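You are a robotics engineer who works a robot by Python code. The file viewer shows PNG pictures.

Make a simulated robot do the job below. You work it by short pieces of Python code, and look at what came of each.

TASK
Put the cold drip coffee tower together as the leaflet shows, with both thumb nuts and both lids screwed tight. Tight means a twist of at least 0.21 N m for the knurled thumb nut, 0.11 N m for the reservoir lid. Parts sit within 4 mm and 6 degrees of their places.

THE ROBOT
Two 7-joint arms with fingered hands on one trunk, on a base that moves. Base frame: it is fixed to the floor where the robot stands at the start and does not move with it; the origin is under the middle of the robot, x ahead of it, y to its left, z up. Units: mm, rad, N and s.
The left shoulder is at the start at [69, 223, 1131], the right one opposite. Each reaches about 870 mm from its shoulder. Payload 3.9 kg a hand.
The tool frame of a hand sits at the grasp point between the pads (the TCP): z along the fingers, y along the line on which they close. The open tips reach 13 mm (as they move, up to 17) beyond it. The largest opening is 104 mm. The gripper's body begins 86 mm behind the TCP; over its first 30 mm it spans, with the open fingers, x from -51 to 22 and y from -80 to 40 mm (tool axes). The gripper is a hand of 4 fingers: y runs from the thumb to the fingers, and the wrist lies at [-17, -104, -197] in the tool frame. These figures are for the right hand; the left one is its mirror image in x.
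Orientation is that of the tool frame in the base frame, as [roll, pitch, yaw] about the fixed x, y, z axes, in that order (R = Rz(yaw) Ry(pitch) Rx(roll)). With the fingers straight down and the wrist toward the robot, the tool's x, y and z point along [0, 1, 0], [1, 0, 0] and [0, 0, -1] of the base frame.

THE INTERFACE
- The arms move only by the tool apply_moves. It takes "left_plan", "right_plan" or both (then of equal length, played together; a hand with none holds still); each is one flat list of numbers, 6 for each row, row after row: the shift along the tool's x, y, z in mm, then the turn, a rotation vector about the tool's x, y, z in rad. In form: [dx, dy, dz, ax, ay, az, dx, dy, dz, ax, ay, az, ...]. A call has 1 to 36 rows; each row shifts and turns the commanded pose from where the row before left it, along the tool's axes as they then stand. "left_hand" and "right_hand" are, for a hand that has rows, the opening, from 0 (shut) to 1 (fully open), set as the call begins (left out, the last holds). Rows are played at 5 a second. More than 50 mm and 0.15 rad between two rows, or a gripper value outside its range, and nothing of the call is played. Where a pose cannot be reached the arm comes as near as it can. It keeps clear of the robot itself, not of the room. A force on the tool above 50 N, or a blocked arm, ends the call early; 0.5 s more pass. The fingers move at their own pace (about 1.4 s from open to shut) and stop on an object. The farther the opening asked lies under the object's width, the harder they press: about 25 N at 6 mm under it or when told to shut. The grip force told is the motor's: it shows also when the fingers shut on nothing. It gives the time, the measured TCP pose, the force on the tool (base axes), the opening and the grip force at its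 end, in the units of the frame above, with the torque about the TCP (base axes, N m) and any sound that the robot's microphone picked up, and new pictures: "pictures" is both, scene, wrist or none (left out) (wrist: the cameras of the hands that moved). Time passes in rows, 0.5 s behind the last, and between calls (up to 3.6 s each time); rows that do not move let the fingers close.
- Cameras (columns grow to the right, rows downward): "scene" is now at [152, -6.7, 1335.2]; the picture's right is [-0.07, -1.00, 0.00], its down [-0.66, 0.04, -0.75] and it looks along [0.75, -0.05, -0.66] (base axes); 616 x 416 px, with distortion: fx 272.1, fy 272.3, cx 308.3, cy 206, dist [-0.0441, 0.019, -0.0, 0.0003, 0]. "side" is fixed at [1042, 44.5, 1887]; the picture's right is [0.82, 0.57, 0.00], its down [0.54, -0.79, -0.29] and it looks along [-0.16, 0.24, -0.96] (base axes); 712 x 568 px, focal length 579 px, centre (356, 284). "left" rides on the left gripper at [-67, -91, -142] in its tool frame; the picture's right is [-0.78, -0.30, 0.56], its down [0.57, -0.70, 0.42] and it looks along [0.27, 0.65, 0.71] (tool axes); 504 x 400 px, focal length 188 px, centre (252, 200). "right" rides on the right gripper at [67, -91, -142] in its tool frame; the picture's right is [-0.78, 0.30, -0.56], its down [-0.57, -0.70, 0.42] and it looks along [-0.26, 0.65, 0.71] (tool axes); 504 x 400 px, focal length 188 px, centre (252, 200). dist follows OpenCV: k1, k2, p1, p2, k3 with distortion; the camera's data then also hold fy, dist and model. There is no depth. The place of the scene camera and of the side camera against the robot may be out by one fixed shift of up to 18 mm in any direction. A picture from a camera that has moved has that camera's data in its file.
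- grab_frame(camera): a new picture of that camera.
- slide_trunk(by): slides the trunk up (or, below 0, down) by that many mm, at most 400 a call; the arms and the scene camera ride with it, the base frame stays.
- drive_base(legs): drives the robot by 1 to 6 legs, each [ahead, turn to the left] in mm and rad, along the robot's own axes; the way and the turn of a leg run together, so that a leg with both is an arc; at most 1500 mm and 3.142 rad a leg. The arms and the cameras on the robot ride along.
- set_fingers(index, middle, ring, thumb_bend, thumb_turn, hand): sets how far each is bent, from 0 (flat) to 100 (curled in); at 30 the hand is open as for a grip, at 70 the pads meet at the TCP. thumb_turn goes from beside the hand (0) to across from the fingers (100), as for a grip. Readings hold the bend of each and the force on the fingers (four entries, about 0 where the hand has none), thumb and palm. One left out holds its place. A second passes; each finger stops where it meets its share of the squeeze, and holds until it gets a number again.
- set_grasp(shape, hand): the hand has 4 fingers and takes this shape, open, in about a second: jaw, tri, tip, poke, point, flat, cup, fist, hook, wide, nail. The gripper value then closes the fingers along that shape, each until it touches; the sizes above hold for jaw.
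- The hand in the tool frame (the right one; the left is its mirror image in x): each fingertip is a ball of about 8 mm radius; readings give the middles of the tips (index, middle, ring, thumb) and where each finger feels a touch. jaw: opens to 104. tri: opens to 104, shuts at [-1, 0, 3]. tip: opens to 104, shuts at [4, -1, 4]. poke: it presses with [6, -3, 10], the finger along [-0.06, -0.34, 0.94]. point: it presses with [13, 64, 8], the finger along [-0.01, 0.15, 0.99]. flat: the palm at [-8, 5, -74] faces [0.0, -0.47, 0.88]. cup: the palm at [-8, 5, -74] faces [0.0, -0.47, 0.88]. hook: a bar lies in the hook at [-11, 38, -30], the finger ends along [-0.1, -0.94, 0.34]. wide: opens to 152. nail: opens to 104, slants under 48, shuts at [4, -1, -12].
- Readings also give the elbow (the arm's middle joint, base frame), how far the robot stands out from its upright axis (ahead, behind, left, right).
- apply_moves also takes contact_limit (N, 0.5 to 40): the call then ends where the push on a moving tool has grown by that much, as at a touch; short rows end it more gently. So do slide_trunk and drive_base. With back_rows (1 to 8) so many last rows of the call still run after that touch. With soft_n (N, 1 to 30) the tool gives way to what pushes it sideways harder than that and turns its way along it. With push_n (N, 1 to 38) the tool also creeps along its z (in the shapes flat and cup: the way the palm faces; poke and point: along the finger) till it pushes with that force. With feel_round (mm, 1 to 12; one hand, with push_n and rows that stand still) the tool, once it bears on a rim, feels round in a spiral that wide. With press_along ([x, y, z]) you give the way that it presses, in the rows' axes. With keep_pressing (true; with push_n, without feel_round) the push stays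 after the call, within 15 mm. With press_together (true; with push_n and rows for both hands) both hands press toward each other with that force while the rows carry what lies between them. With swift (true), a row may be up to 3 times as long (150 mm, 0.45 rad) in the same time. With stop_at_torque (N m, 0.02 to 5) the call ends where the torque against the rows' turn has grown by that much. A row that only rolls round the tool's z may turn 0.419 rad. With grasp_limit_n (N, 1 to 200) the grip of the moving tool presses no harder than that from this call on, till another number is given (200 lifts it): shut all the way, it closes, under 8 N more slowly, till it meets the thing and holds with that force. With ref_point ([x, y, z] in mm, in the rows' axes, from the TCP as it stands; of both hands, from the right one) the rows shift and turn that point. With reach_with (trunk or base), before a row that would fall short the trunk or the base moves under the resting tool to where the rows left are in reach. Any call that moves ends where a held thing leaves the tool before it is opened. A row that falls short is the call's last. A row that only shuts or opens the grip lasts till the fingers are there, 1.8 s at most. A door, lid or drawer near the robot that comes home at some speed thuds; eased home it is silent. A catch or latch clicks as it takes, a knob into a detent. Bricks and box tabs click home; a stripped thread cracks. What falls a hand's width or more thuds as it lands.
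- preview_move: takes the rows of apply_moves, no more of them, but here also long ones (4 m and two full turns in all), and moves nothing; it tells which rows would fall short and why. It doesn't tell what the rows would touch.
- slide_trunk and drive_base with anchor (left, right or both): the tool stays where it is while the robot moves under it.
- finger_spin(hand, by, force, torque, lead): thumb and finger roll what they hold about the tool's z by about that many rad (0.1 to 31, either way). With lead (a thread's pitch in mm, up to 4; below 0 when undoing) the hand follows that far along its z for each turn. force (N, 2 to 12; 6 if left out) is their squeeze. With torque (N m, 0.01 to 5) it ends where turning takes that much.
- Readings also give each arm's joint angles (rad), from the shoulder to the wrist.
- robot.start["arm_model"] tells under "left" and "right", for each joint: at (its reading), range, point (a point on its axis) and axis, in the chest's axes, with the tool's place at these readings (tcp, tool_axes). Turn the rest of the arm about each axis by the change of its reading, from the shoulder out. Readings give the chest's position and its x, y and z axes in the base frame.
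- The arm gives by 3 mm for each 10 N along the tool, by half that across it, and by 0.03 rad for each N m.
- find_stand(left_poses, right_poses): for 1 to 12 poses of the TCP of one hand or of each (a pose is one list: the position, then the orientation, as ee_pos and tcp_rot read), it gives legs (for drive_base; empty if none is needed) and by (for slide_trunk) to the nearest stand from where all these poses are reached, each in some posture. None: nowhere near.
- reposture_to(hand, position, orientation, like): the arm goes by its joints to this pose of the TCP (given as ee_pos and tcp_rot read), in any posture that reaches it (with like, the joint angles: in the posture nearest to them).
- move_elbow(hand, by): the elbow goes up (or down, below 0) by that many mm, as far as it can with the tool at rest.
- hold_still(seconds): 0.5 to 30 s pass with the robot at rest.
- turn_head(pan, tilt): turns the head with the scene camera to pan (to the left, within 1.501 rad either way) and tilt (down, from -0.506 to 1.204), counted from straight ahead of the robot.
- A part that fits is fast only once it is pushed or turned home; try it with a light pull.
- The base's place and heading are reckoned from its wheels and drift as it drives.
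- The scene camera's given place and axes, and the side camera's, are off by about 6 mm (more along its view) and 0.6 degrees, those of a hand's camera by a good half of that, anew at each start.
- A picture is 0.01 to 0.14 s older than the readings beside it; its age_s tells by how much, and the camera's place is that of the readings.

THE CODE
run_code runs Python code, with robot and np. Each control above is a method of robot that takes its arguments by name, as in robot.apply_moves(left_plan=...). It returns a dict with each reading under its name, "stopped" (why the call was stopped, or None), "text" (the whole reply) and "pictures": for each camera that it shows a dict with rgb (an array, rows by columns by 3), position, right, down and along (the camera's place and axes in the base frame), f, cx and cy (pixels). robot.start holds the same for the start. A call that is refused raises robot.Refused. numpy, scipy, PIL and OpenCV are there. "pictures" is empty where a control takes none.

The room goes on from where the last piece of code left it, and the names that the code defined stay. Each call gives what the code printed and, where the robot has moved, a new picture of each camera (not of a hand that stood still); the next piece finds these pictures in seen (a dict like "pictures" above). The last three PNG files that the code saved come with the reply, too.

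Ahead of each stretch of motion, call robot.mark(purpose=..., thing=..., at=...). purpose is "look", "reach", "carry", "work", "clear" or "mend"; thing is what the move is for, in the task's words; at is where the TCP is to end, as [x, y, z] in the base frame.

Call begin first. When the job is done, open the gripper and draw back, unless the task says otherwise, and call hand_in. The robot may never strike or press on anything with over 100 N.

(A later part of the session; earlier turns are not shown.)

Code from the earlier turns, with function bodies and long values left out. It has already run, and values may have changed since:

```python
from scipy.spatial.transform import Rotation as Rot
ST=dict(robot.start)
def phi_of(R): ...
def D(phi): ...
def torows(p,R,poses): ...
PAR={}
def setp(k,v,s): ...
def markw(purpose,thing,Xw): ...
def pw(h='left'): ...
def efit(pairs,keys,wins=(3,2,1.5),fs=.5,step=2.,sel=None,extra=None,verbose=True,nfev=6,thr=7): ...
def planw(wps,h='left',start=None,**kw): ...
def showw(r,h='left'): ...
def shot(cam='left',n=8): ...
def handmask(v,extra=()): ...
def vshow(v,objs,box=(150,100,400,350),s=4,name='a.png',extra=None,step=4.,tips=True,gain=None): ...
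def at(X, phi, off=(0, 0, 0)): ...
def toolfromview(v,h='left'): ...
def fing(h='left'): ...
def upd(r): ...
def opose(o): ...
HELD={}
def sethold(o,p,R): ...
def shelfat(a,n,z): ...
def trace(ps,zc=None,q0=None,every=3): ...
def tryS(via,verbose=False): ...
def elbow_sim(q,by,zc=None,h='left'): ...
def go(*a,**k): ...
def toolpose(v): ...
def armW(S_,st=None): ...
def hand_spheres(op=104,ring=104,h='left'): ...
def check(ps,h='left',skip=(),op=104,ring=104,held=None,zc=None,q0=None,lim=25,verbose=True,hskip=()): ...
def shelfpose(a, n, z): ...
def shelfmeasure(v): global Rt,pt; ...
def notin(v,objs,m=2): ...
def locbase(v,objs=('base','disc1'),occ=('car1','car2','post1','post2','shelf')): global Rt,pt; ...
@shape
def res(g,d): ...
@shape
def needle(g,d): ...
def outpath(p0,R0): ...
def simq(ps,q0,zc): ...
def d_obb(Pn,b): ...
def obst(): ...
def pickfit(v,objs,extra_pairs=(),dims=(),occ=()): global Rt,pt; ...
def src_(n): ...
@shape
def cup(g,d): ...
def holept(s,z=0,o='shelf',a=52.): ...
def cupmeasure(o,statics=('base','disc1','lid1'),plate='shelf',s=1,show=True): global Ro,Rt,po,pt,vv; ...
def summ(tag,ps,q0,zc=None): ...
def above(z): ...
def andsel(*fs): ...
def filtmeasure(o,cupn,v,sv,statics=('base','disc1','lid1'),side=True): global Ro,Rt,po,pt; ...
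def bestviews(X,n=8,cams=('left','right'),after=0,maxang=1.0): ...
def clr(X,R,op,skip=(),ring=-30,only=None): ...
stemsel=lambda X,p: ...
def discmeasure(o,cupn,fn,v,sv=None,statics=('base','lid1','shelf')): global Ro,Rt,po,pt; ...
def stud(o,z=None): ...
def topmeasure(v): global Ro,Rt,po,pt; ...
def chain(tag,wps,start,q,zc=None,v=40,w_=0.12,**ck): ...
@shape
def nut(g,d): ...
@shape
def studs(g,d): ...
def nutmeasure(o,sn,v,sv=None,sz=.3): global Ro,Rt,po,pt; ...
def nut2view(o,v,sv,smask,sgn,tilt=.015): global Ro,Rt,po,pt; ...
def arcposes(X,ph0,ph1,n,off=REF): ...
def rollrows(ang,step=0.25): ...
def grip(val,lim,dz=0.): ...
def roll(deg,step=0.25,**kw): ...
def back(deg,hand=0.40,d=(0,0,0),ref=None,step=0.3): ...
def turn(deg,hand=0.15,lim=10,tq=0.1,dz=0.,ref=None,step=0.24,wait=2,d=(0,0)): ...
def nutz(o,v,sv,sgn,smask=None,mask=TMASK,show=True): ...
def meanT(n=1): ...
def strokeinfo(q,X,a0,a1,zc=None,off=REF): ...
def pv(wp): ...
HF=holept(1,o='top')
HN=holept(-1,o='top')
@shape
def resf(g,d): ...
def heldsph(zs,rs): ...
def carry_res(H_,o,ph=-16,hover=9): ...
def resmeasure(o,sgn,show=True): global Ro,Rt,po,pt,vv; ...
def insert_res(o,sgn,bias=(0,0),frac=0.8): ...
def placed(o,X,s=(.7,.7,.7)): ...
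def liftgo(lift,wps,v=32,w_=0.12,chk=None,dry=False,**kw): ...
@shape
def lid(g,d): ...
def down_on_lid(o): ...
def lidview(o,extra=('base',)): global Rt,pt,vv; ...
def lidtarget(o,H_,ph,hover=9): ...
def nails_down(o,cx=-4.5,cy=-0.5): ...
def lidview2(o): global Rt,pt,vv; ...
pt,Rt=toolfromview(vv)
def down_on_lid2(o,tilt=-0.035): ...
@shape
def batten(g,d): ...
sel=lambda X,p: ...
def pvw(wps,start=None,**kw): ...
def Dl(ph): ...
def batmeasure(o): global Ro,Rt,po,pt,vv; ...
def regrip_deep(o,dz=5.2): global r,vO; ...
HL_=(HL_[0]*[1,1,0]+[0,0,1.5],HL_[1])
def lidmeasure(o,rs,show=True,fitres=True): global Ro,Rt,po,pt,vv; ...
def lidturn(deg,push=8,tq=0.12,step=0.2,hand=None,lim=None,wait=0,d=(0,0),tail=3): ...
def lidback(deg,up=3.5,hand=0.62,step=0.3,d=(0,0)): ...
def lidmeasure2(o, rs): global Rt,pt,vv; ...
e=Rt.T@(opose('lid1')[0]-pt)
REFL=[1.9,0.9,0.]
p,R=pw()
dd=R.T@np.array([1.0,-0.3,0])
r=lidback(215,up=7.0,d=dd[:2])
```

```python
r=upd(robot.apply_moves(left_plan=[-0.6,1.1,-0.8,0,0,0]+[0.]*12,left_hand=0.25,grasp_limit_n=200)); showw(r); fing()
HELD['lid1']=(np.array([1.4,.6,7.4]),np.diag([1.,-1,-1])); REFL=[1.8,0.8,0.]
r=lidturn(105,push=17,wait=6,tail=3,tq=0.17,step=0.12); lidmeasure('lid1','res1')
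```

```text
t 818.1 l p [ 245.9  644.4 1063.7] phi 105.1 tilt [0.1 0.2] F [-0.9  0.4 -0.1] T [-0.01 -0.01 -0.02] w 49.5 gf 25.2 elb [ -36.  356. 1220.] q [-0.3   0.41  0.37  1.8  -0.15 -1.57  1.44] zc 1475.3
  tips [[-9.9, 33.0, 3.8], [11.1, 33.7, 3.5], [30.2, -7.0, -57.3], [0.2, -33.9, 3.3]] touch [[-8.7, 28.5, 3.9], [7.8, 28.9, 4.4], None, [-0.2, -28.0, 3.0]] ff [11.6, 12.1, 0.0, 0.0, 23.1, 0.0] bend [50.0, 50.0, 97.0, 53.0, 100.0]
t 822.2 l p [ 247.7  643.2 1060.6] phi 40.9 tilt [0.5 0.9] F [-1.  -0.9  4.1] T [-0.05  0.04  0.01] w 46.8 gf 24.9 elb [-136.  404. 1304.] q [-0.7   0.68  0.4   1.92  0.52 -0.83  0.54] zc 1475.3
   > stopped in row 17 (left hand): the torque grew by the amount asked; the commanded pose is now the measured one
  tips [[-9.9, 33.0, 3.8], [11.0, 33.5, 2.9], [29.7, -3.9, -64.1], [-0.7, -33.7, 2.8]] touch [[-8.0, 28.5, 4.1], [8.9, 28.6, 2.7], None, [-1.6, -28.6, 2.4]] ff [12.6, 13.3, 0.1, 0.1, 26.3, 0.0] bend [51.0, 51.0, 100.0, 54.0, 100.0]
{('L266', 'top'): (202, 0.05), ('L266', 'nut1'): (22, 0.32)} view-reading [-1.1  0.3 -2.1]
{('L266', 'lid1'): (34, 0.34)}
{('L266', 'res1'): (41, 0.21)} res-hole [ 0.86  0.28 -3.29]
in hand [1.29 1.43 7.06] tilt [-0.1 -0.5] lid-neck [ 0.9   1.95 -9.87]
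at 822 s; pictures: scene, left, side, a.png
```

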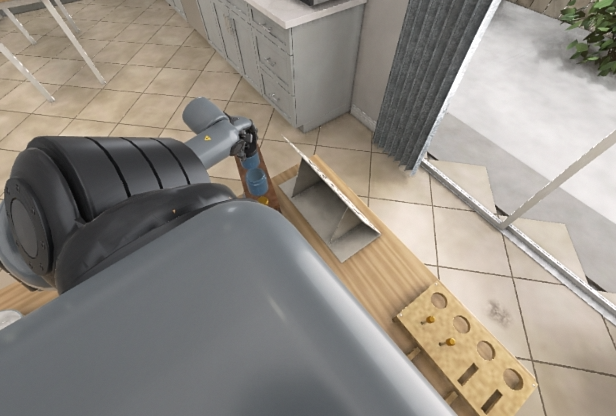

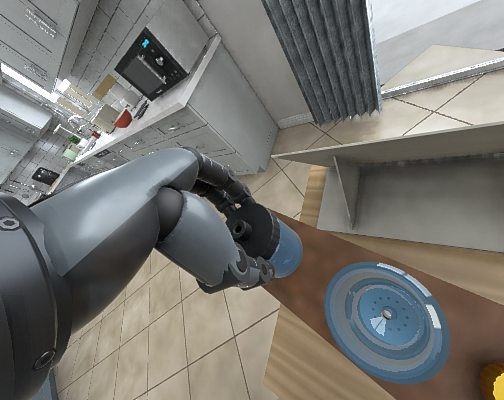

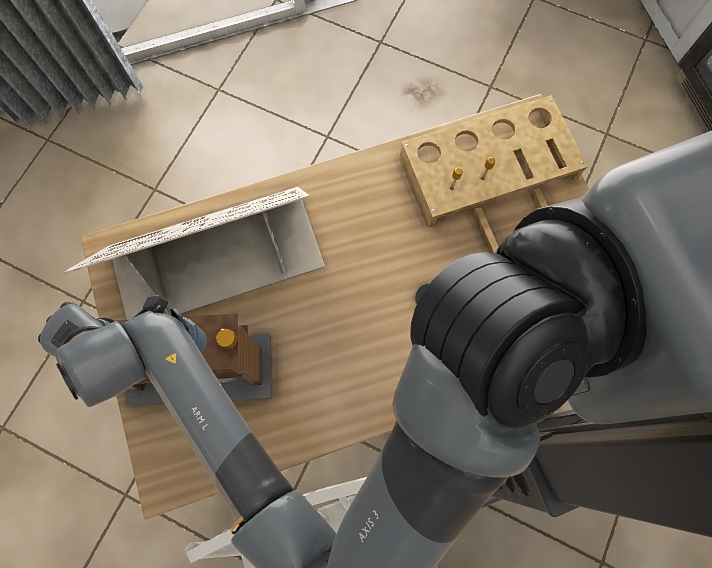

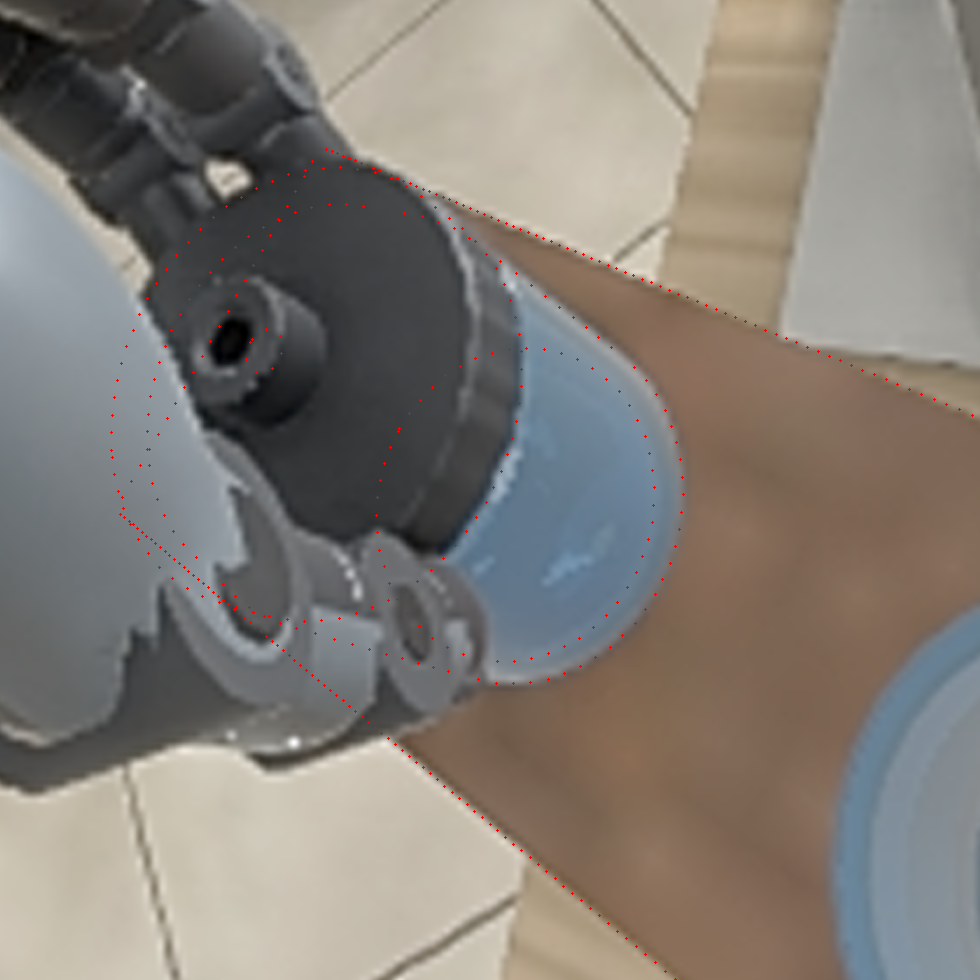

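```python
rows=[0.]*6*6+[x for _ in range(4) for x in(0.,0.,0.,0.,0.,0.045)]+[0.]*6*4
r=upd(robot.apply_moves(left_plan=rows,push_n=18,ref_point=list(REFL),stop_at_torque=0.26)); showw(r); fing(); lidmeasure('lid1','res1')
```

```text
t 826.3 l p [ 247.7  645.  1052.8] phi 31.3 tilt [1.  1.4] F [-3.5 -0.9 18.9] T [0.01 0.02 0.26] w 44.0 gf 24.5 elb [-141.  420. 1325.] q [-0.74  0.76  0.37  1.87  0.69 -0.7   0.35] zc 1475.7
  tips [[-9.0, 29.5, 4.6], [10.3, 29.6, 3.2], [29.7, -3.9, -64.1], [-0.9, -33.1, 3.0]] touch [[-8.3, 25.9, 3.5], [10.3, 26.0, 3.6], None, [-0.5, -29.1, 1.4]] ff [9.8, 13.6, 0.1, 0.0, 24.9, 0.1] bend [53.0, 53.0, 100.0, 57.0, 100.0]
{('L267', 'top'): (208, 0.07), ('L267', 'nut1'): (9, 0.39)} view-reading [-0.9 -1.8 -2.2]
{('L267', 'lid1'): (20, 0.4)}
{('L267', 'res1'): (39, 0.09)} res-hole [ 0.53 -0.32 -3.43]
in hand [0.99 1.25 7.21] tilt [-0.8 -1.5] lid-neck [  1.79   1.88 -17.72]
at 826 s; pictures: scene, left, side, a.png
```

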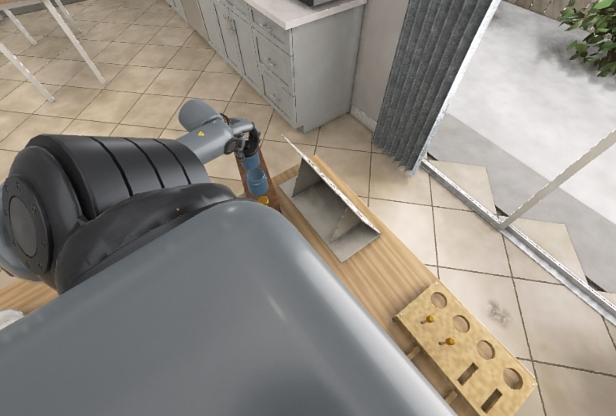

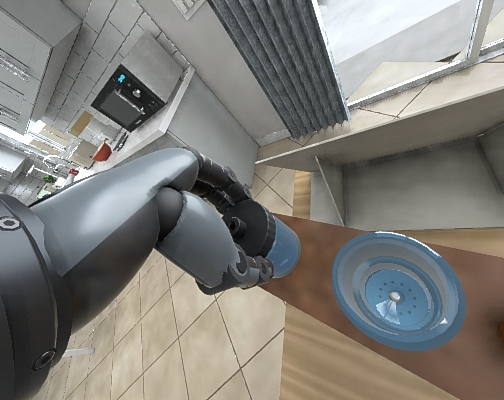

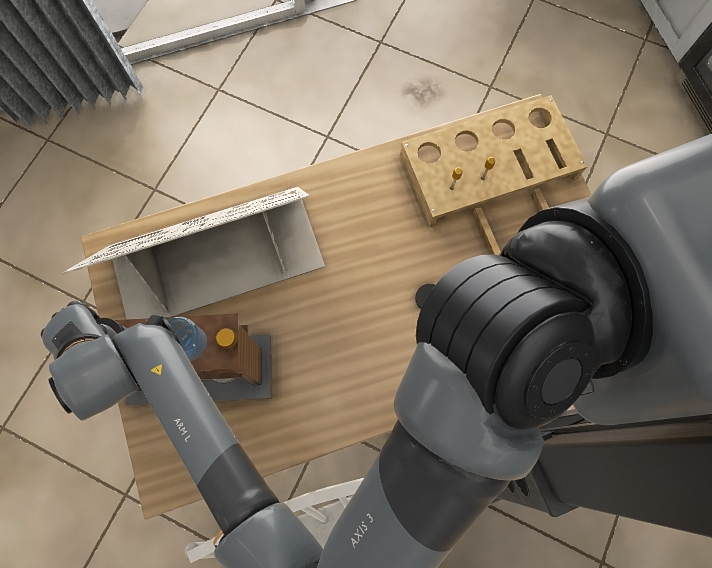

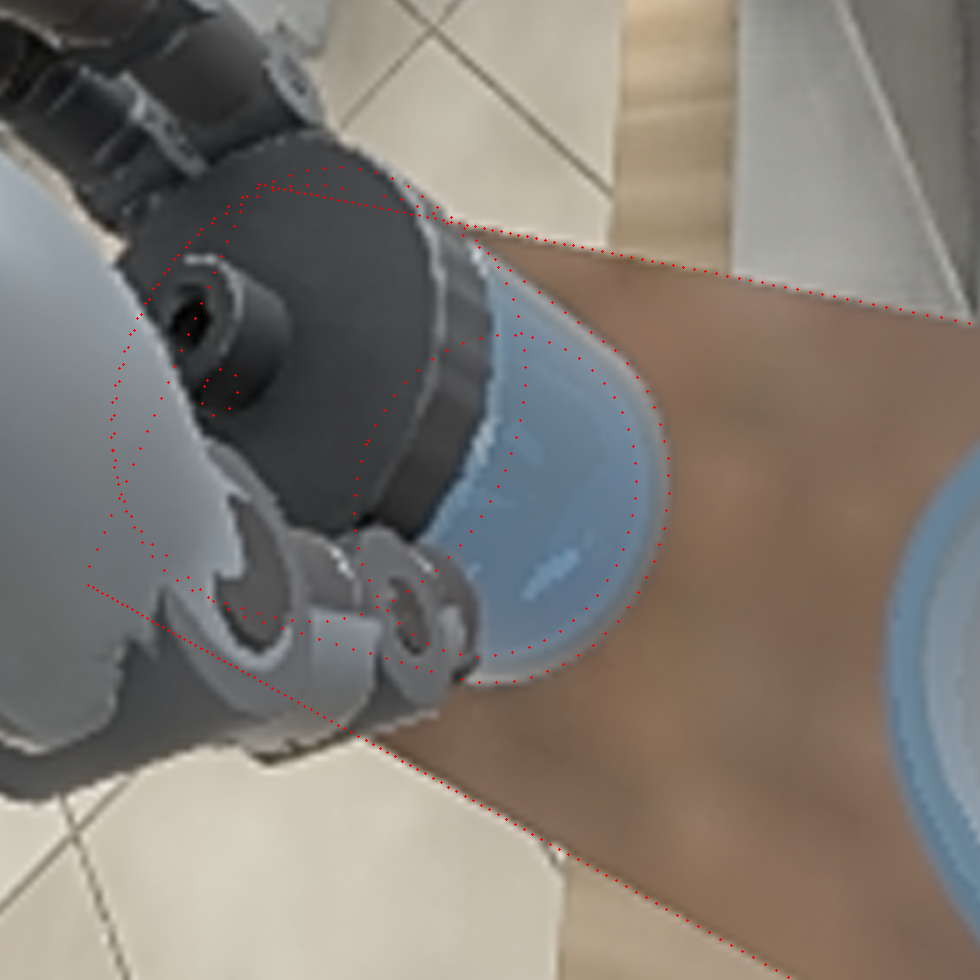

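```python
rows=[0,0,-8,0,0,0]+[0,0,-2,0,0,0]+[0,0,-4.5,0,0,0]+[0,0,-4.5,0,0,0]
r=upd(robot.apply_moves(left_plan=[float(x) for x in rows],left_hand=0.60)); showw(r); fing()
placed('lid1',[HF[0],HF[1],1052.5]); lidmeasure2('lid1','res1')
```

```text
t 827.6 l p [ 247.2  645.1 1060.5] phi 30.7 tilt [0.3 0.6] F [-0.1  0.2  0.3] T [ 0.02  0.04 -0.03] w 62.4 gf 0.1 elb [-143.  423. 1332.] q [-0.76  0.78  0.4   1.9   0.73 -0.73  0.34] zc 1475.4
  tips [[-9.7, 38.5, 4.2], [10.9, 40.5, 2.6], [29.8, -6.9, -55.3], [0.1, -41.9, 2.8]] touch None ff [0.0, 0.0, 0.0, 0.1, 0.0, 0.0] bend [46.0, 45.0, 97.0, 47.0, 99.0]
{('L268', 'lid1'): (34, 0.21)}
view-reading [ 0.4 -1.5 -2. ] in hand [ 0.5  -1.59  4.69] lid-neck [ 0.79  0.03 -7.5 ]
at 828 s; pictures: scene, right, left, side, a.png
```

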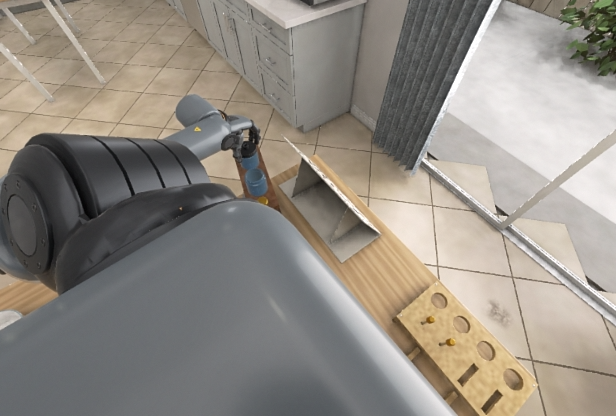

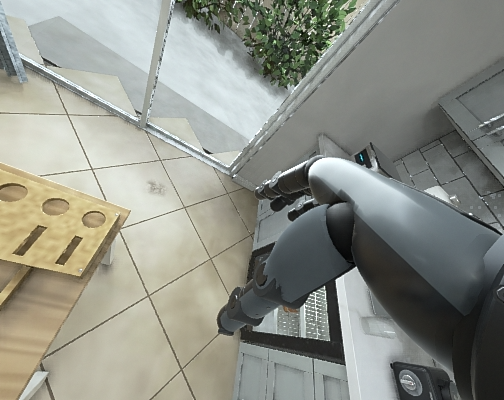

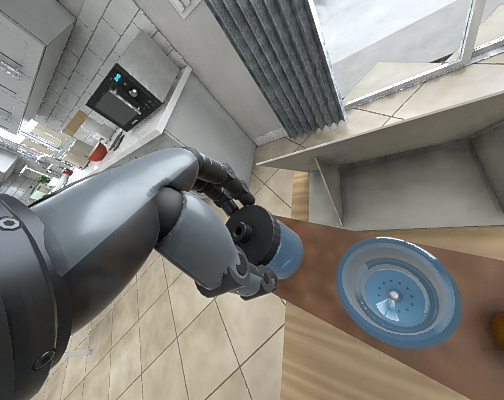

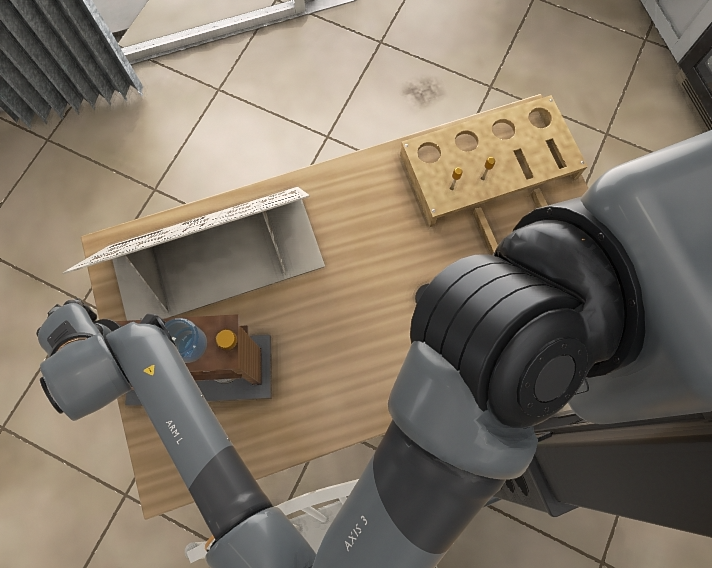

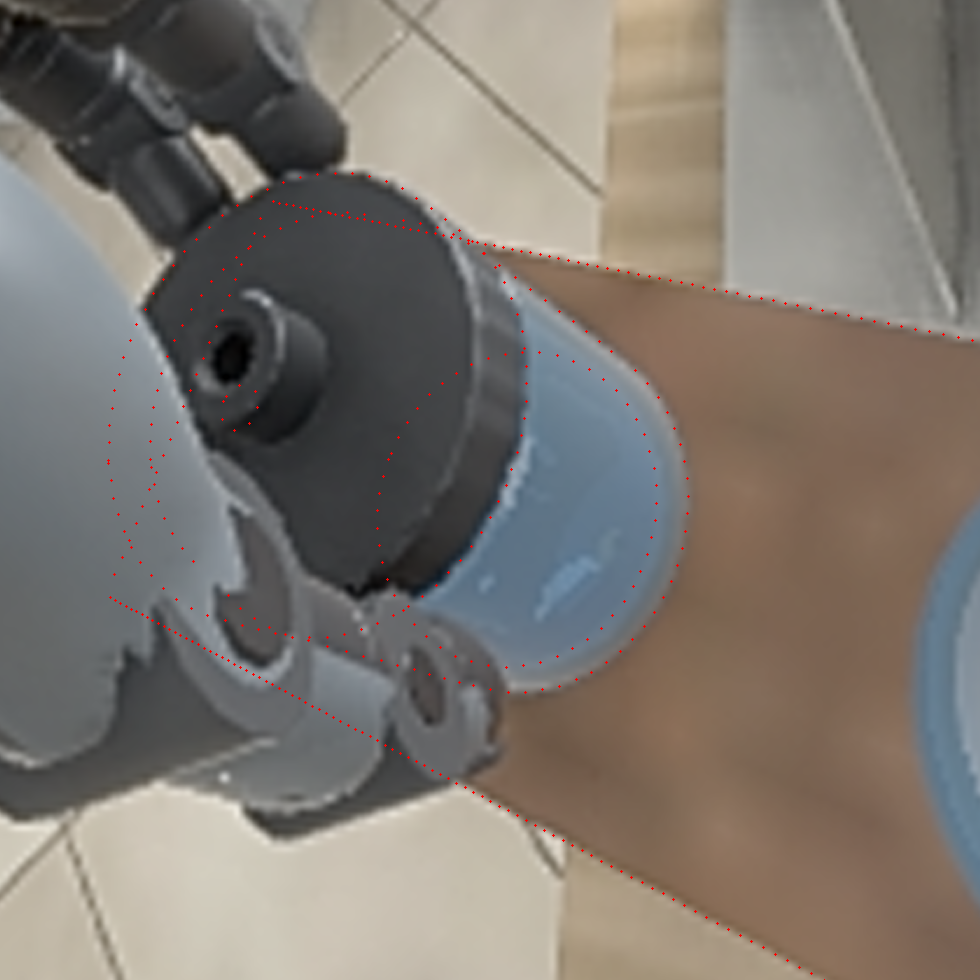

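```python
r=upd(robot.apply_moves(left_plan=[0.3,-1.2,-1.6,0,0,0]+[0.]*12,left_hand=0.25,grasp_limit_n=200)); showw(r); fing()
HELD['lid1']=(np.array([1.4,.6,7.6]),np.diag([1.,-1,-1]))
rows=[0.]*6*5+[x for _ in range(4) for x in(0.,0.,0.,0.,0.,0.04)]+[0.]*6*4
r=upd(robot.apply_moves(left_plan=rows,push_n=13,ref_point=list(REFL),stop_at_torque=0.26)); showw(r); fing(); lidmeasure('lid1','res1')
```

```text
t 828.7 l p [ 245.4  644.8 1062.5] phi 30.7 tilt [0.3 0.6] F [-0.7 -0.1 -0.4] T [-0.01  0.01  0.01] w 48.0 gf 25.2 elb [-145.  424. 1334.] q [-0.77  0.78  0.4   1.9   0.73 -0.73  0.35] zc 1475.4
  tips [[-10.4, 32.9, 4.0], [11.0, 34.6, 4.1], [29.9, -6.4, -57.9], [1.4, -34.3, 3.1]] touch [[-8.8, 28.4, 3.4], [8.7, 28.9, 3.7], None, [1.1, -28.4, 2.8]] ff [12.6, 11.8, 0.0, 0.1, 23.9, 0.0] bend [51.0, 50.0, 98.0, 54.0, 100.0]
t 832.4 l p [ 245.5  644.9 1059.9] phi 21.8 tilt [0.8 1.1] F [-1.9 -0.5 11.3] T [ 0.03 -0.09  0.18] w 46.9 gf 25.2 elb [-145.  438. 1355.] q [-0.81  0.88  0.39  1.87  0.93 -0.63  0.14] zc 1475.0
  tips [[-10.2, 31.9, 4.1], [10.5, 33.0, 2.9], [30.2, -4.3, -64.4], [0.9, -35.6, 2.7]] touch [[-7.6, 27.9, 3.8], [8.9, 28.0, 2.3], None, [1.0, -28.8, 3.1]] ff [12.9, 13.3, 0.0, 0.0, 26.3, 0.0] bend [51.0, 51.0, 100.0, 54.0, 100.0]
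{('L269', 'top'): (188, 0.09), ('L269', 'nut1'): (21, 0.21)} view-reading [ 1.2 -1.9 -1.8]
{('L269', 'lid1'): (33, 0.26)}
{('L269', 'res1'): (41, 0.08)} res-hole [ 0.73  0.49 -3.28]
in hand [1.62 0.44 7.56] tilt [-0.6 -1.2] lid-neck [  0.66   1.07 -10.73]
at 832 s; pictures: scene, left, side, a.png
```

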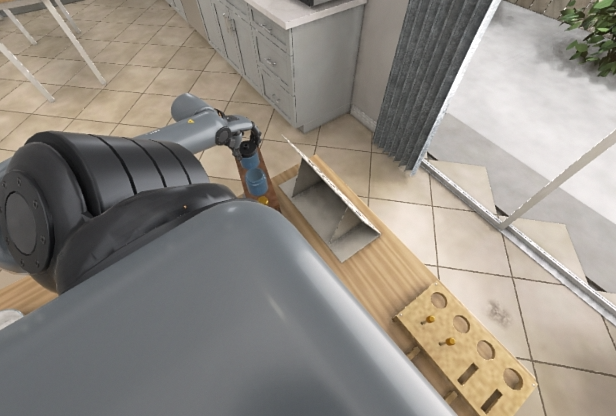

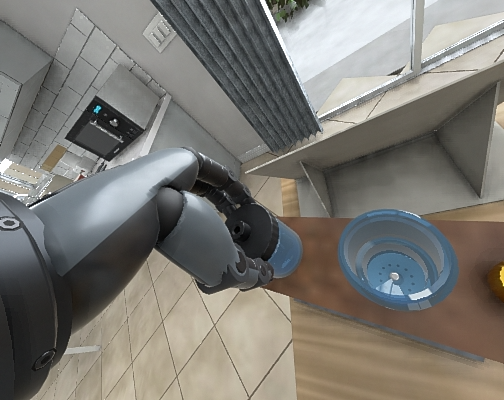

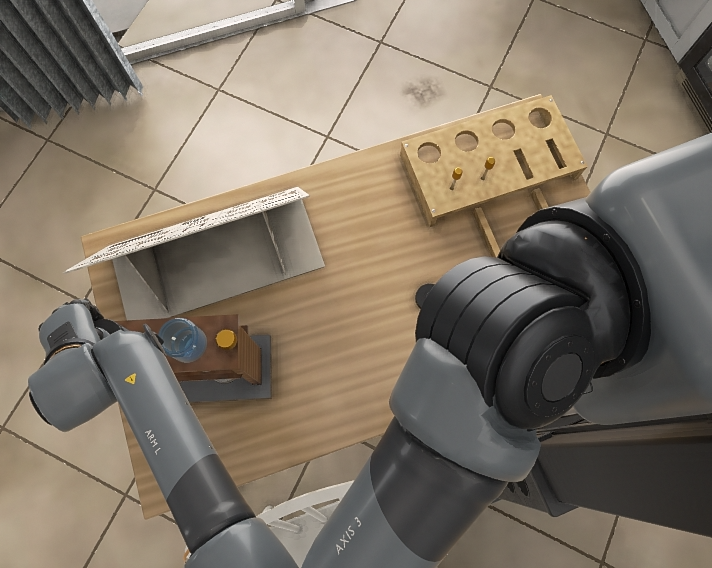

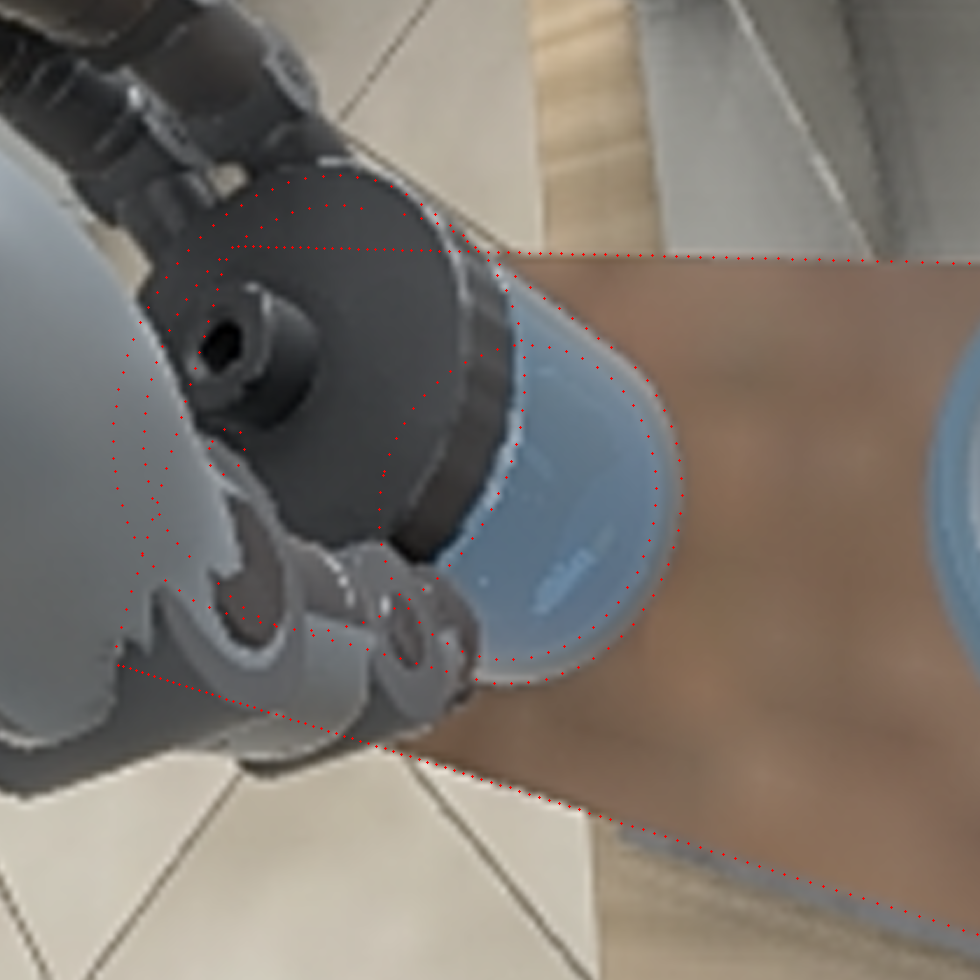

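```python
placed('lid1',[HF[0]+.5,HF[1],1052.3]); placed('res1',HF+[.5,0,-3.3])
p,R=pw(); q=np.array(ST['left_joint angles']); zc=ST['chest position'][2]; L2_=opose('lid2')[0]
for ph2,xb in((-58,245),(-45,245),(-70,245)):
    print('--',ph2)
    wA=[(p+[0,0,45],D(22),10),(np.array([325,520,1108.]),D(10)),(np.array([320,320,1020.]),D(-15)),(np.array([255,150,850.]),D(ph2+10)),(at([L2_[0],L2_[1],766.],ph2,(.7,0,0)),D(ph2))]
    s_,q1=chain('to lid2',wA,(p,R),q,zc,v=42,op=65,ring=-30,skip=('lid1','res1'),lim=30)
    wC=[(np.array([L2_[0],L2_[1],735.]),D(ph2),1),(np.array([L2_[0],L2_[1],741.]),D(ph2),1),(np.array([xb-5,20,741.]),D(-58),10),(np.array([xb-3,5,767.]),D(-58),10),(np.array([xb,-53.7,766.]),D(-58),1),(np.array([xb,-53.7,753.]),D(-58))]
    s_,q2=chain('low',wC,s_,q1,zc,v=16,op=52,ring=-30,held=HL_,skip=('lid2','table'),lim=30)
    php=120; tg,Rf=lidtarget('lid1',HN,php,hover=10)
    wB=[(np.array([xb,-53.7,790.]),D(-58),15),(np.array([315,140,965.]),D(-58+(php+58)*.5)),(np.array([320,380,1095.]),D(-58+(php+58)*.82)),(tg+[30,-25,30],D(php-5),20),(tg,Rf)]
    s_,q3=chain('carry',wB,s_,q2,zc,v=30,op=52,ring=-30,held=HL_,skip=('lid2','bat1'),lim=30)
    last,qq,Q=strokeinfo(q3,np.r_[HN[:2],1060],php,-170,zc,off=np.zeros(3)); print(last)
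    print(pvw(wA+wC+wB))
```

```text
-- -58
to lid2 20 bad 0 maxstep 0.14 q [-0.18  0.51 -1.03  1.41  0.38 -0.25 -0.31] minq6 0.25 maxq4 2.26
rows 20 ikfail [] q [-0.18  0.51 -1.03  1.41  0.38 -0.25 -0.31] min|q6| 0.25 elbow [ -13.  354. 1212.] near {('hand', 'lid2'): (15, 19)}
low 16 bad 0 maxstep 0.09 q [-0.16 -0.03 -0.91  1.    0.06 -0.3  -0.31] minq6 0.18 maxq4 1.37
rows 16 ikfail [] q [-0.16 -0.03 -0.91  1.    0.06 -0.3  -0.31] min|q6| 0.18 elbow [   7.  204. 1187.] near {('hand', 'bat1'): (8, 12), ('held', 'bat1'): (-4, 15)}
carry 32 bad 2 maxstep 0.19 q [-0.09 -0.2   0.58  1.99 -0.76 -1.66  1.28] minq6 0.36 maxq4 2.11
rows 32 ikfail [] q [-0.09 -0.2   0.58  1.99 -0.76 -1.66  1.28] min|q6| 0.36 elbow [  35.  196. 1187.] near {('hand', 'res2'): (8, 31), ('held', 'res2'): (7, 31)}
-170.0
every row is in reach
-- -45
to lid2 20 bad 0 maxstep 0.15 q [-0.34  0.37 -0.85  1.37  0.08 -0.23 -0.11] minq6 0.23 maxq4 2.26
rows 20 ikfail [] q [-0.34  0.37 -0.85  1.37  0.08 -0.23 -0.11] min|q6| 0.23 elbow [ -56.  313. 1208.] near {('hand', 'lid2'): (15, 19)}
low 16 bad 0 maxstep 0.09 q [-0.12  0.01 -0.98  0.99 -0.   -0.27 -0.15] minq6 0.16 maxq4 1.33
rows 16 ikfail [] q [-0.12  0.01 -0.98  0.99 -0.   -0.27 -0.15] min|q6| 0.16 elbow [  15.  214. 1186.] near {('hand', 'bat1'): (8, 12), ('held', 'bat1'): (-4, 15)}
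carry 32 bad 1 maxstep 0.16 q [-0.09 -0.2   0.58  1.99 -0.76 -1.66  1.28] minq6 0.33 maxq4 2.11
rows 32 ikfail [] q [-0.09 -0.2   0.58  1.99 -0.76 -1.66  1.28] min|q6| 0.33 elbow [  35.  196. 1187.] near {('hand', 'res2'): (8, 31), ('held', 'res2'): (7, 31)}
-170.0
every row is in reach
-- -70
to lid2 20 bad 0 maxstep 0.14 q [-0.01  0.6  -1.2   1.44  0.67 -0.27 -0.54] minq6 0.27 maxq4 2.26
rows 20 ikfail [] q [-0.01  0.6  -1.2   1.44  0.67 -0.27 -0.54] min|q6| 0.27 elbow [  32.  378. 1221.] near {('hand', 'lid2'): (15, 19)}
low 16 bad 0 maxstep 0.08 q [-0.18 -0.06 -0.85  1.01  0.1  -0.32 -0.42] minq6 0.19 maxq4 1.39
rows 16 ikfail [] q [-0.18 -0.06 -0.85  1.01  0.1  -0.32 -0.42] min|q6| 0.19 elbow [   2.  196. 1189.] near {('hand', 'bat1'): (8, 12), ('held', 'bat1'): (-4, 15)}
carry 32 bad 3 maxstep 0.2 q [-0.09 -0.2   0.58  1.99 -0.76 -1.66  1.28] minq6 0.38 maxq4 2.11
rows 32 ikfail [] q [-0.09 -0.2   0.58  1.99 -0.76 -1.66  1.28] min|q6| 0.38 elbow [  35.  196. 1187.] near {('hand', 'res2'): (8, 31), ('held', 'res2'): (7, 31)}
-170.0
every row is in reach
at 832 s; pictures: scene, side
```

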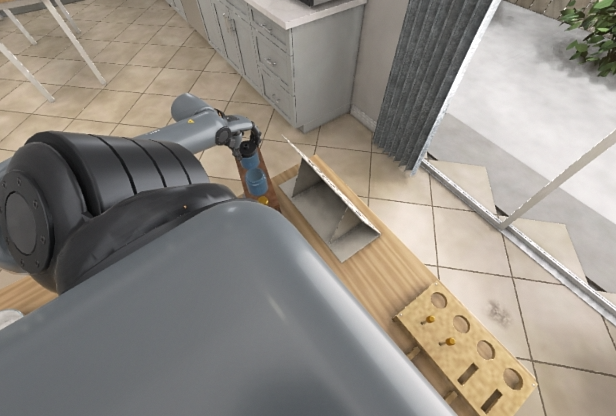

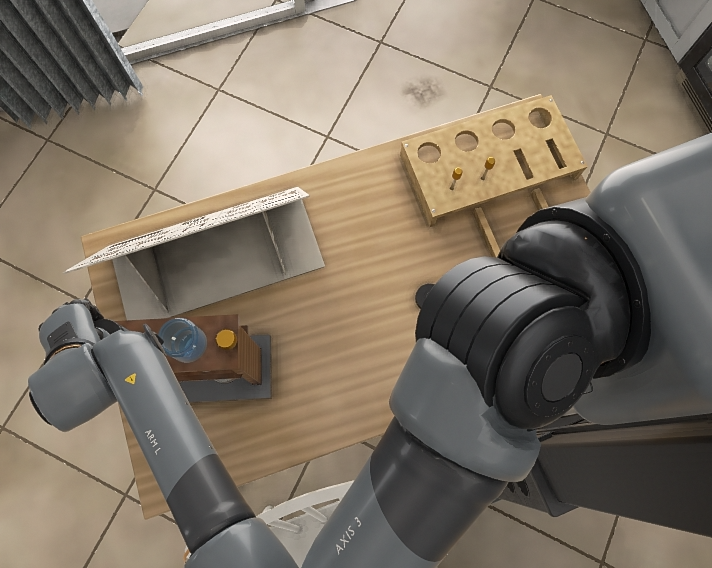

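```python
ph2=-58; p,R=pw()
# the commanded pose lies about 6.5 mm below the measured one (push), so the first row takes that back
pc=p.copy(); Rc=D(phi_of(R))@Rot.from_rotvec([0,0,0]).as_matrix()
wA=[(p+[0,0,45],R,10),(np.array([325,520,1108.]),D(10)),(np.array([320,320,1030.]),D(-15)),(np.array([255,150,900.]),D(ph2+10)),(at([L2_[0],L2_[1],830.],ph2,(.7,0,0)),D(ph2))]
rows,ps=planw(wA,v=42,w=0.125); rows=[0,0,-6.5,0,0,0]+[0.]*6+rows
check(ps,op=65,ring=-30,skip=('lid1','res1'),lim=30); print(robot.preview_move(left_plan=rows)['text'].split('\n')[0])
markw('reach','reservoir lid',[L2_[0],L2_[1],768])
r=upd(robot.apply_moves(left_plan=[float(x) for x in rows],left_hand=0.62)); showw(r)
r=upd(robot.slide_trunk(by=-62)); showw(r); fing()
vv=shot('left'); handmask(vv); setp('v_'+vv,[0.5,0.5,1,0,0,0],[1.5,1.5,1.2,.002,.002,.002])
print(efit([(vv,'lid2'),(vv,'bat1')],['v_'+vv],wins=(4,3,2,1.5),fs=.4,verbose=False,thr=4)); setp('o_lid2',PAR['o_lid2'],[2,2,.01]); efit([(vv,'lid2')],['o_lid2'],wins=(2,1.5),fs=.4)
pt,Rt=toolfromview(vv); print('view-reading',(pt-pw()[0]).round(1),'lid in hand',(Rt.T@(opose('lid2')[0]-pt)).round(1))
vshow(vv,['lid2','bat1'],box=(180,120,400,340),s=4,name='a.png',gain=.7)
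```

```text
rows 19 ikfail [] q [-0.28  0.62 -0.96  1.71  0.31 -0.41 -0.27] min|q6| 0.41 elbow [ -42.  379. 1232.] near {}
every row is in reach
t 837.1 l p [220.5 105.4 833.9] phi -58.2 tilt [-0.5 -0.4] F [ 0.7  0.7 -0.4] T [-0.02 -0.    0.  ] w 65.9 gf 0.0 elb [ -41.  381. 1234.] q [-0.28  0.62 -0.96  1.73  0.33 -0.43 -0.28] zc 1474.5
t 838.4 l p [221.1 107.  771.2] phi -58.2 tilt [-0.5 -0.3] F [ 0.2 -0.8  0.3] T [ 0.01  0.03 -0.03] w 65.9 gf 0.1 elb [ -44.  379. 1167.] q [-0.29  0.62 -0.95  1.73  0.34 -0.43 -0.3 ] zc 1413.6
  tips [[-10.0, 40.0, 4.0], [11.7, 40.2, 3.6], [30.6, -6.8, -54.2], [0.4, -41.8, 2.8]] touch None ff [0.0, 0.0, 0.0, 0.0, 0.1, 0.0] bend [45.0, 45.0, 95.0, 45.0, 100.0]
{('L270', 'lid2'): (53, 0.1), ('L270', 'bat1'): (240, 0.1)}
  o_lid2 [223.107 108.8    -0.   ]
view-reading [ 1.8 -1.3 -0.2] lid in hand [ 2.4 -2.5 49. ]
at 838 s; pictures: scene, right, left, side, a.png
```

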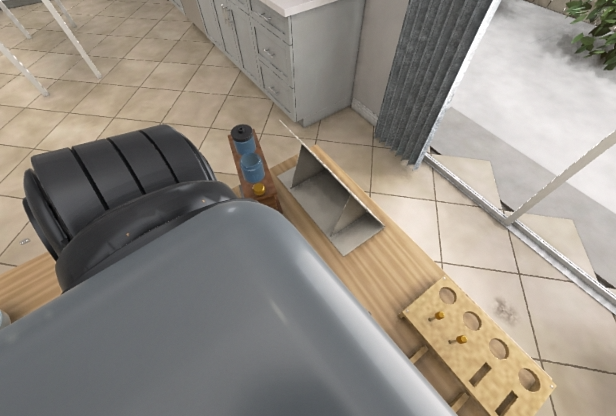

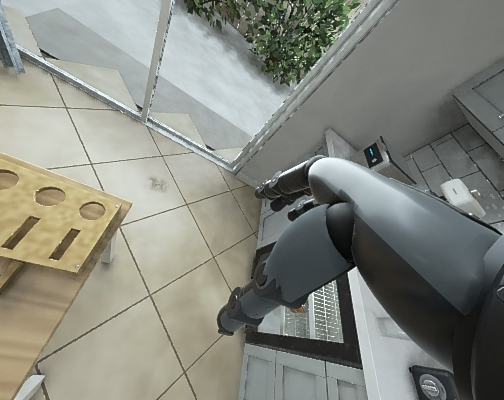

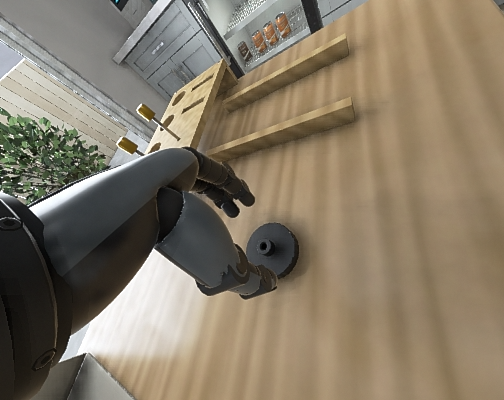

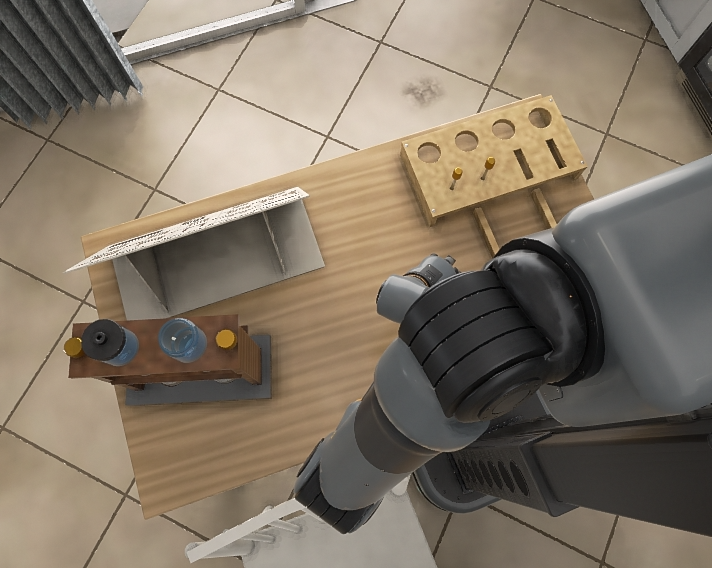

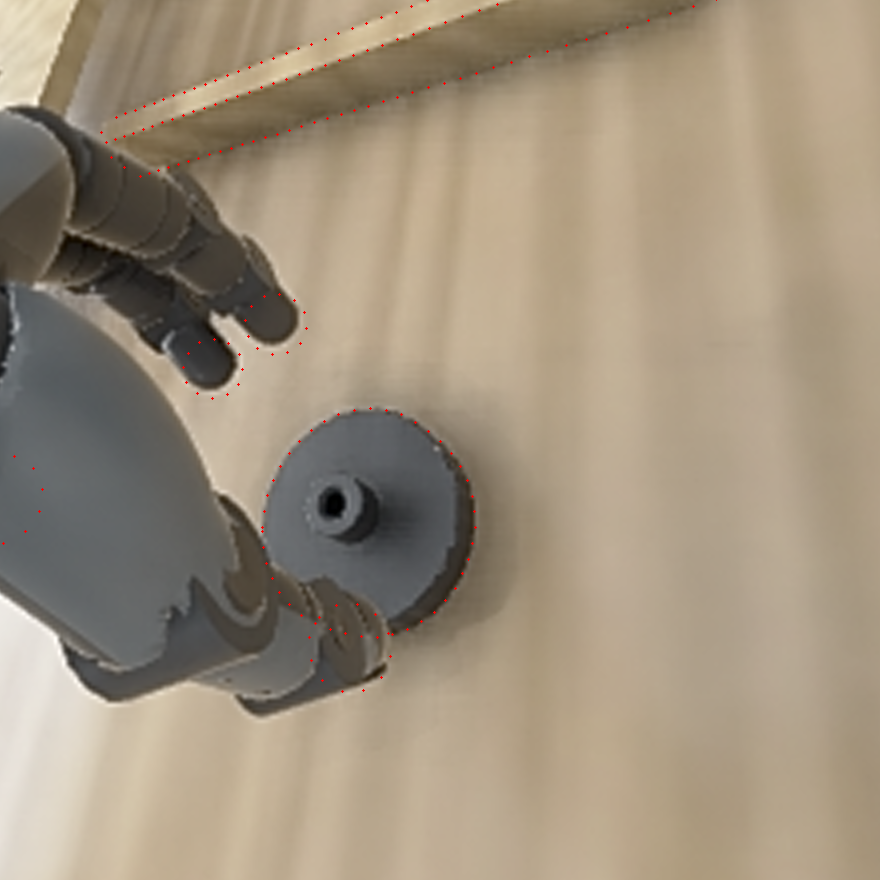

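```python
p,R=pw(); d=pt-p; Rn=D(ph2)@Rot.from_rotvec([-0.009,0,0]).as_matrix(); tgt=at(opose('lid2')[0],Rn,(1.0,-0.6,12.4))-d
markw('reach','reservoir lid',tgt)
n=7; ps=[]
for i in range(1,n+1):
    f=min(1,i/3); ps.append((np.r_[p[:2]+(tgt-p)[:2]*f,p[2]+(tgt[2]+4-p[2])*i/n],Rot.from_rotvec(Rot.from_matrix(Rn@R.T).as_rotvec()*f).as_matrix()@R))
rows=list(torows(p,R,ps))+[x for dz in(2,1.5,1.5,1.5,1.5) for x in(0,0,dz,0,0,0)]
r=upd(robot.apply_moves(left_plan=[float(x) for x in rows],left_hand=0.60,contact_limit=3)); showw(r); fing(); lidview2('lid2')
```

```text
t 841.5 l p [222.  109.9 732.3] phi -57.8 tilt [ 0.4 -0.7] F [-0.2  0.6  0.6] T [-0.    0.02  0.01] w 63.4 gf 0.0 elb [ -31.  366. 1160.] q [-0.24  0.56 -0.98  1.56  0.37 -0.32 -0.34] zc 1413.6
   > stopped in row 12 (left hand): the force on the tool changed by as much as was asked; the commanded pose now lies on the row's line, as far along as the tool got
  tips [[-9.5, 39.7, 3.6], [10.8, 39.5, 4.0], [30.6, -6.8, -54.2], [1.2, -39.9, 3.7]] touch None ff [0.0, 0.1, 0.1, 0.0, 0.3, 0.0] bend [46.0, 46.0, 95.0, 46.0, 100.0]
{('L271', 'lid2'): (37, 0.17)}
view-reading [ 0.  -2.   1.1] lid in hand [ 1.4 -0.3 11.4]
at 841 s; pictures: scene, left, side, a.png
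```

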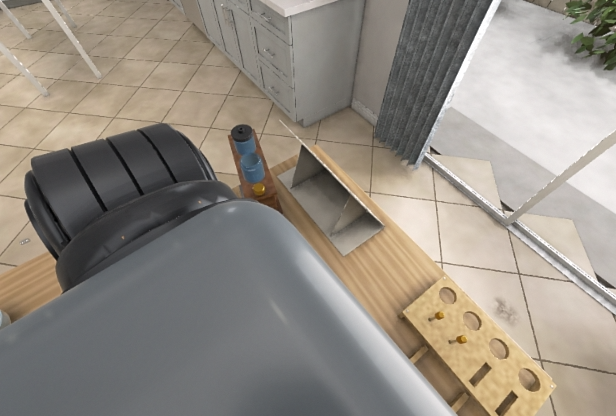

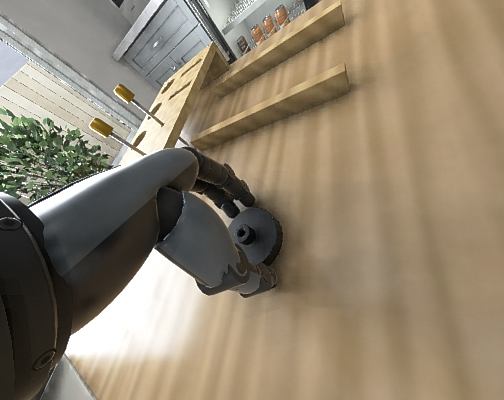

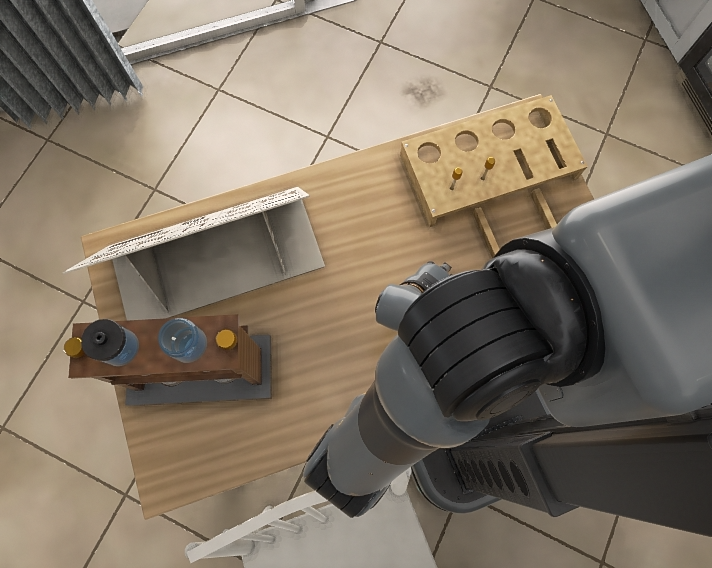

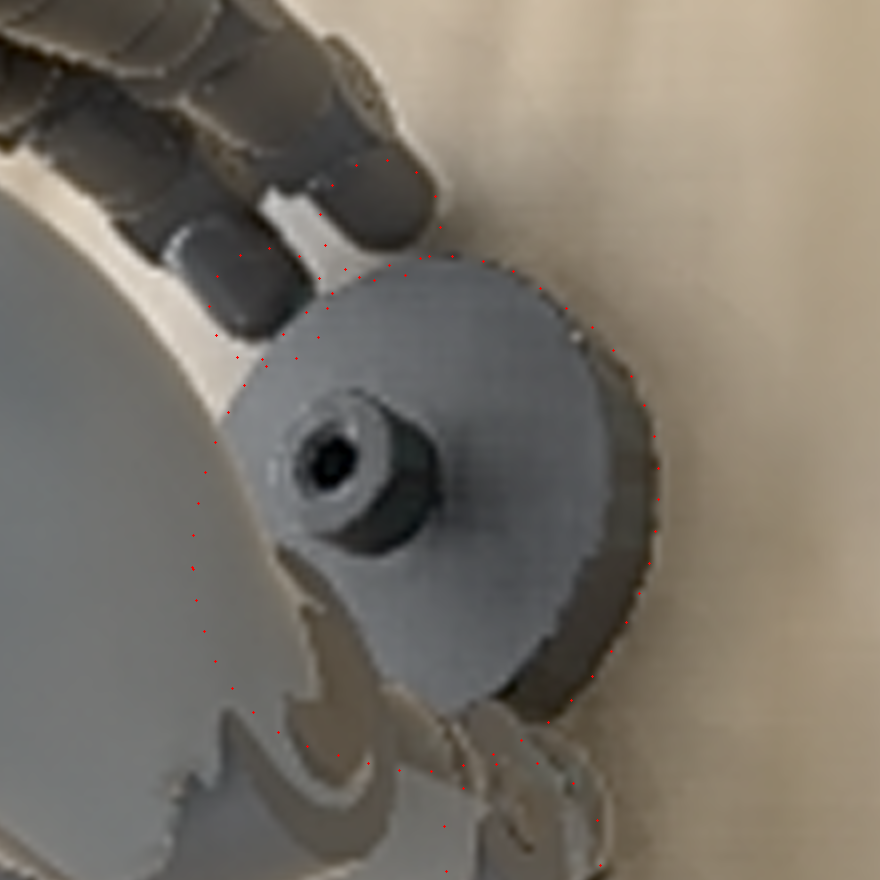

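```python
r=upd(robot.apply_moves(left_plan=[0.3,0,0.3,0,0,0]+[0.]*6*3,left_hand=0.45,grasp_limit_n=6,push_n=3)); showw(r); fing()
lidview2('lid2'); vG=vv; sethold('lid2',pt,Rt)
```

```text
t 843.2 l p [221.9 110.3 732.2] phi -58.0 tilt [ 0.4 -0.5] F [-0.7  0.4  3. ] T [ 0.11  0.06 -0.02] w 52.1 gf 6.0 elb [ -31.  366. 1158.] q [-0.24  0.56 -0.98  1.56  0.37 -0.32 -0.34] zc 1413.6
  tips [[-9.8, 33.1, 4.0], [10.8, 34.4, 3.8], [29.9, -6.2, -61.3], [0.0, -36.1, 2.8]] touch [[-7.2, 28.2, 3.8], [8.4, 27.4, 3.2], None, [-0.6, -32.9, 7.5]] ff [2.1, 3.0, 0.0, 0.0, 7.6, 0.0] bend [50.0, 50.0, 100.0, 50.0, 100.0]
{('L272', 'lid2'): (35, 0.13)}
view-reading [ 1.  -2.8  0.2] lid in hand [ 0.9 -1.1 10.4]
at 843 s; pictures: scene, left, side, a.png
```

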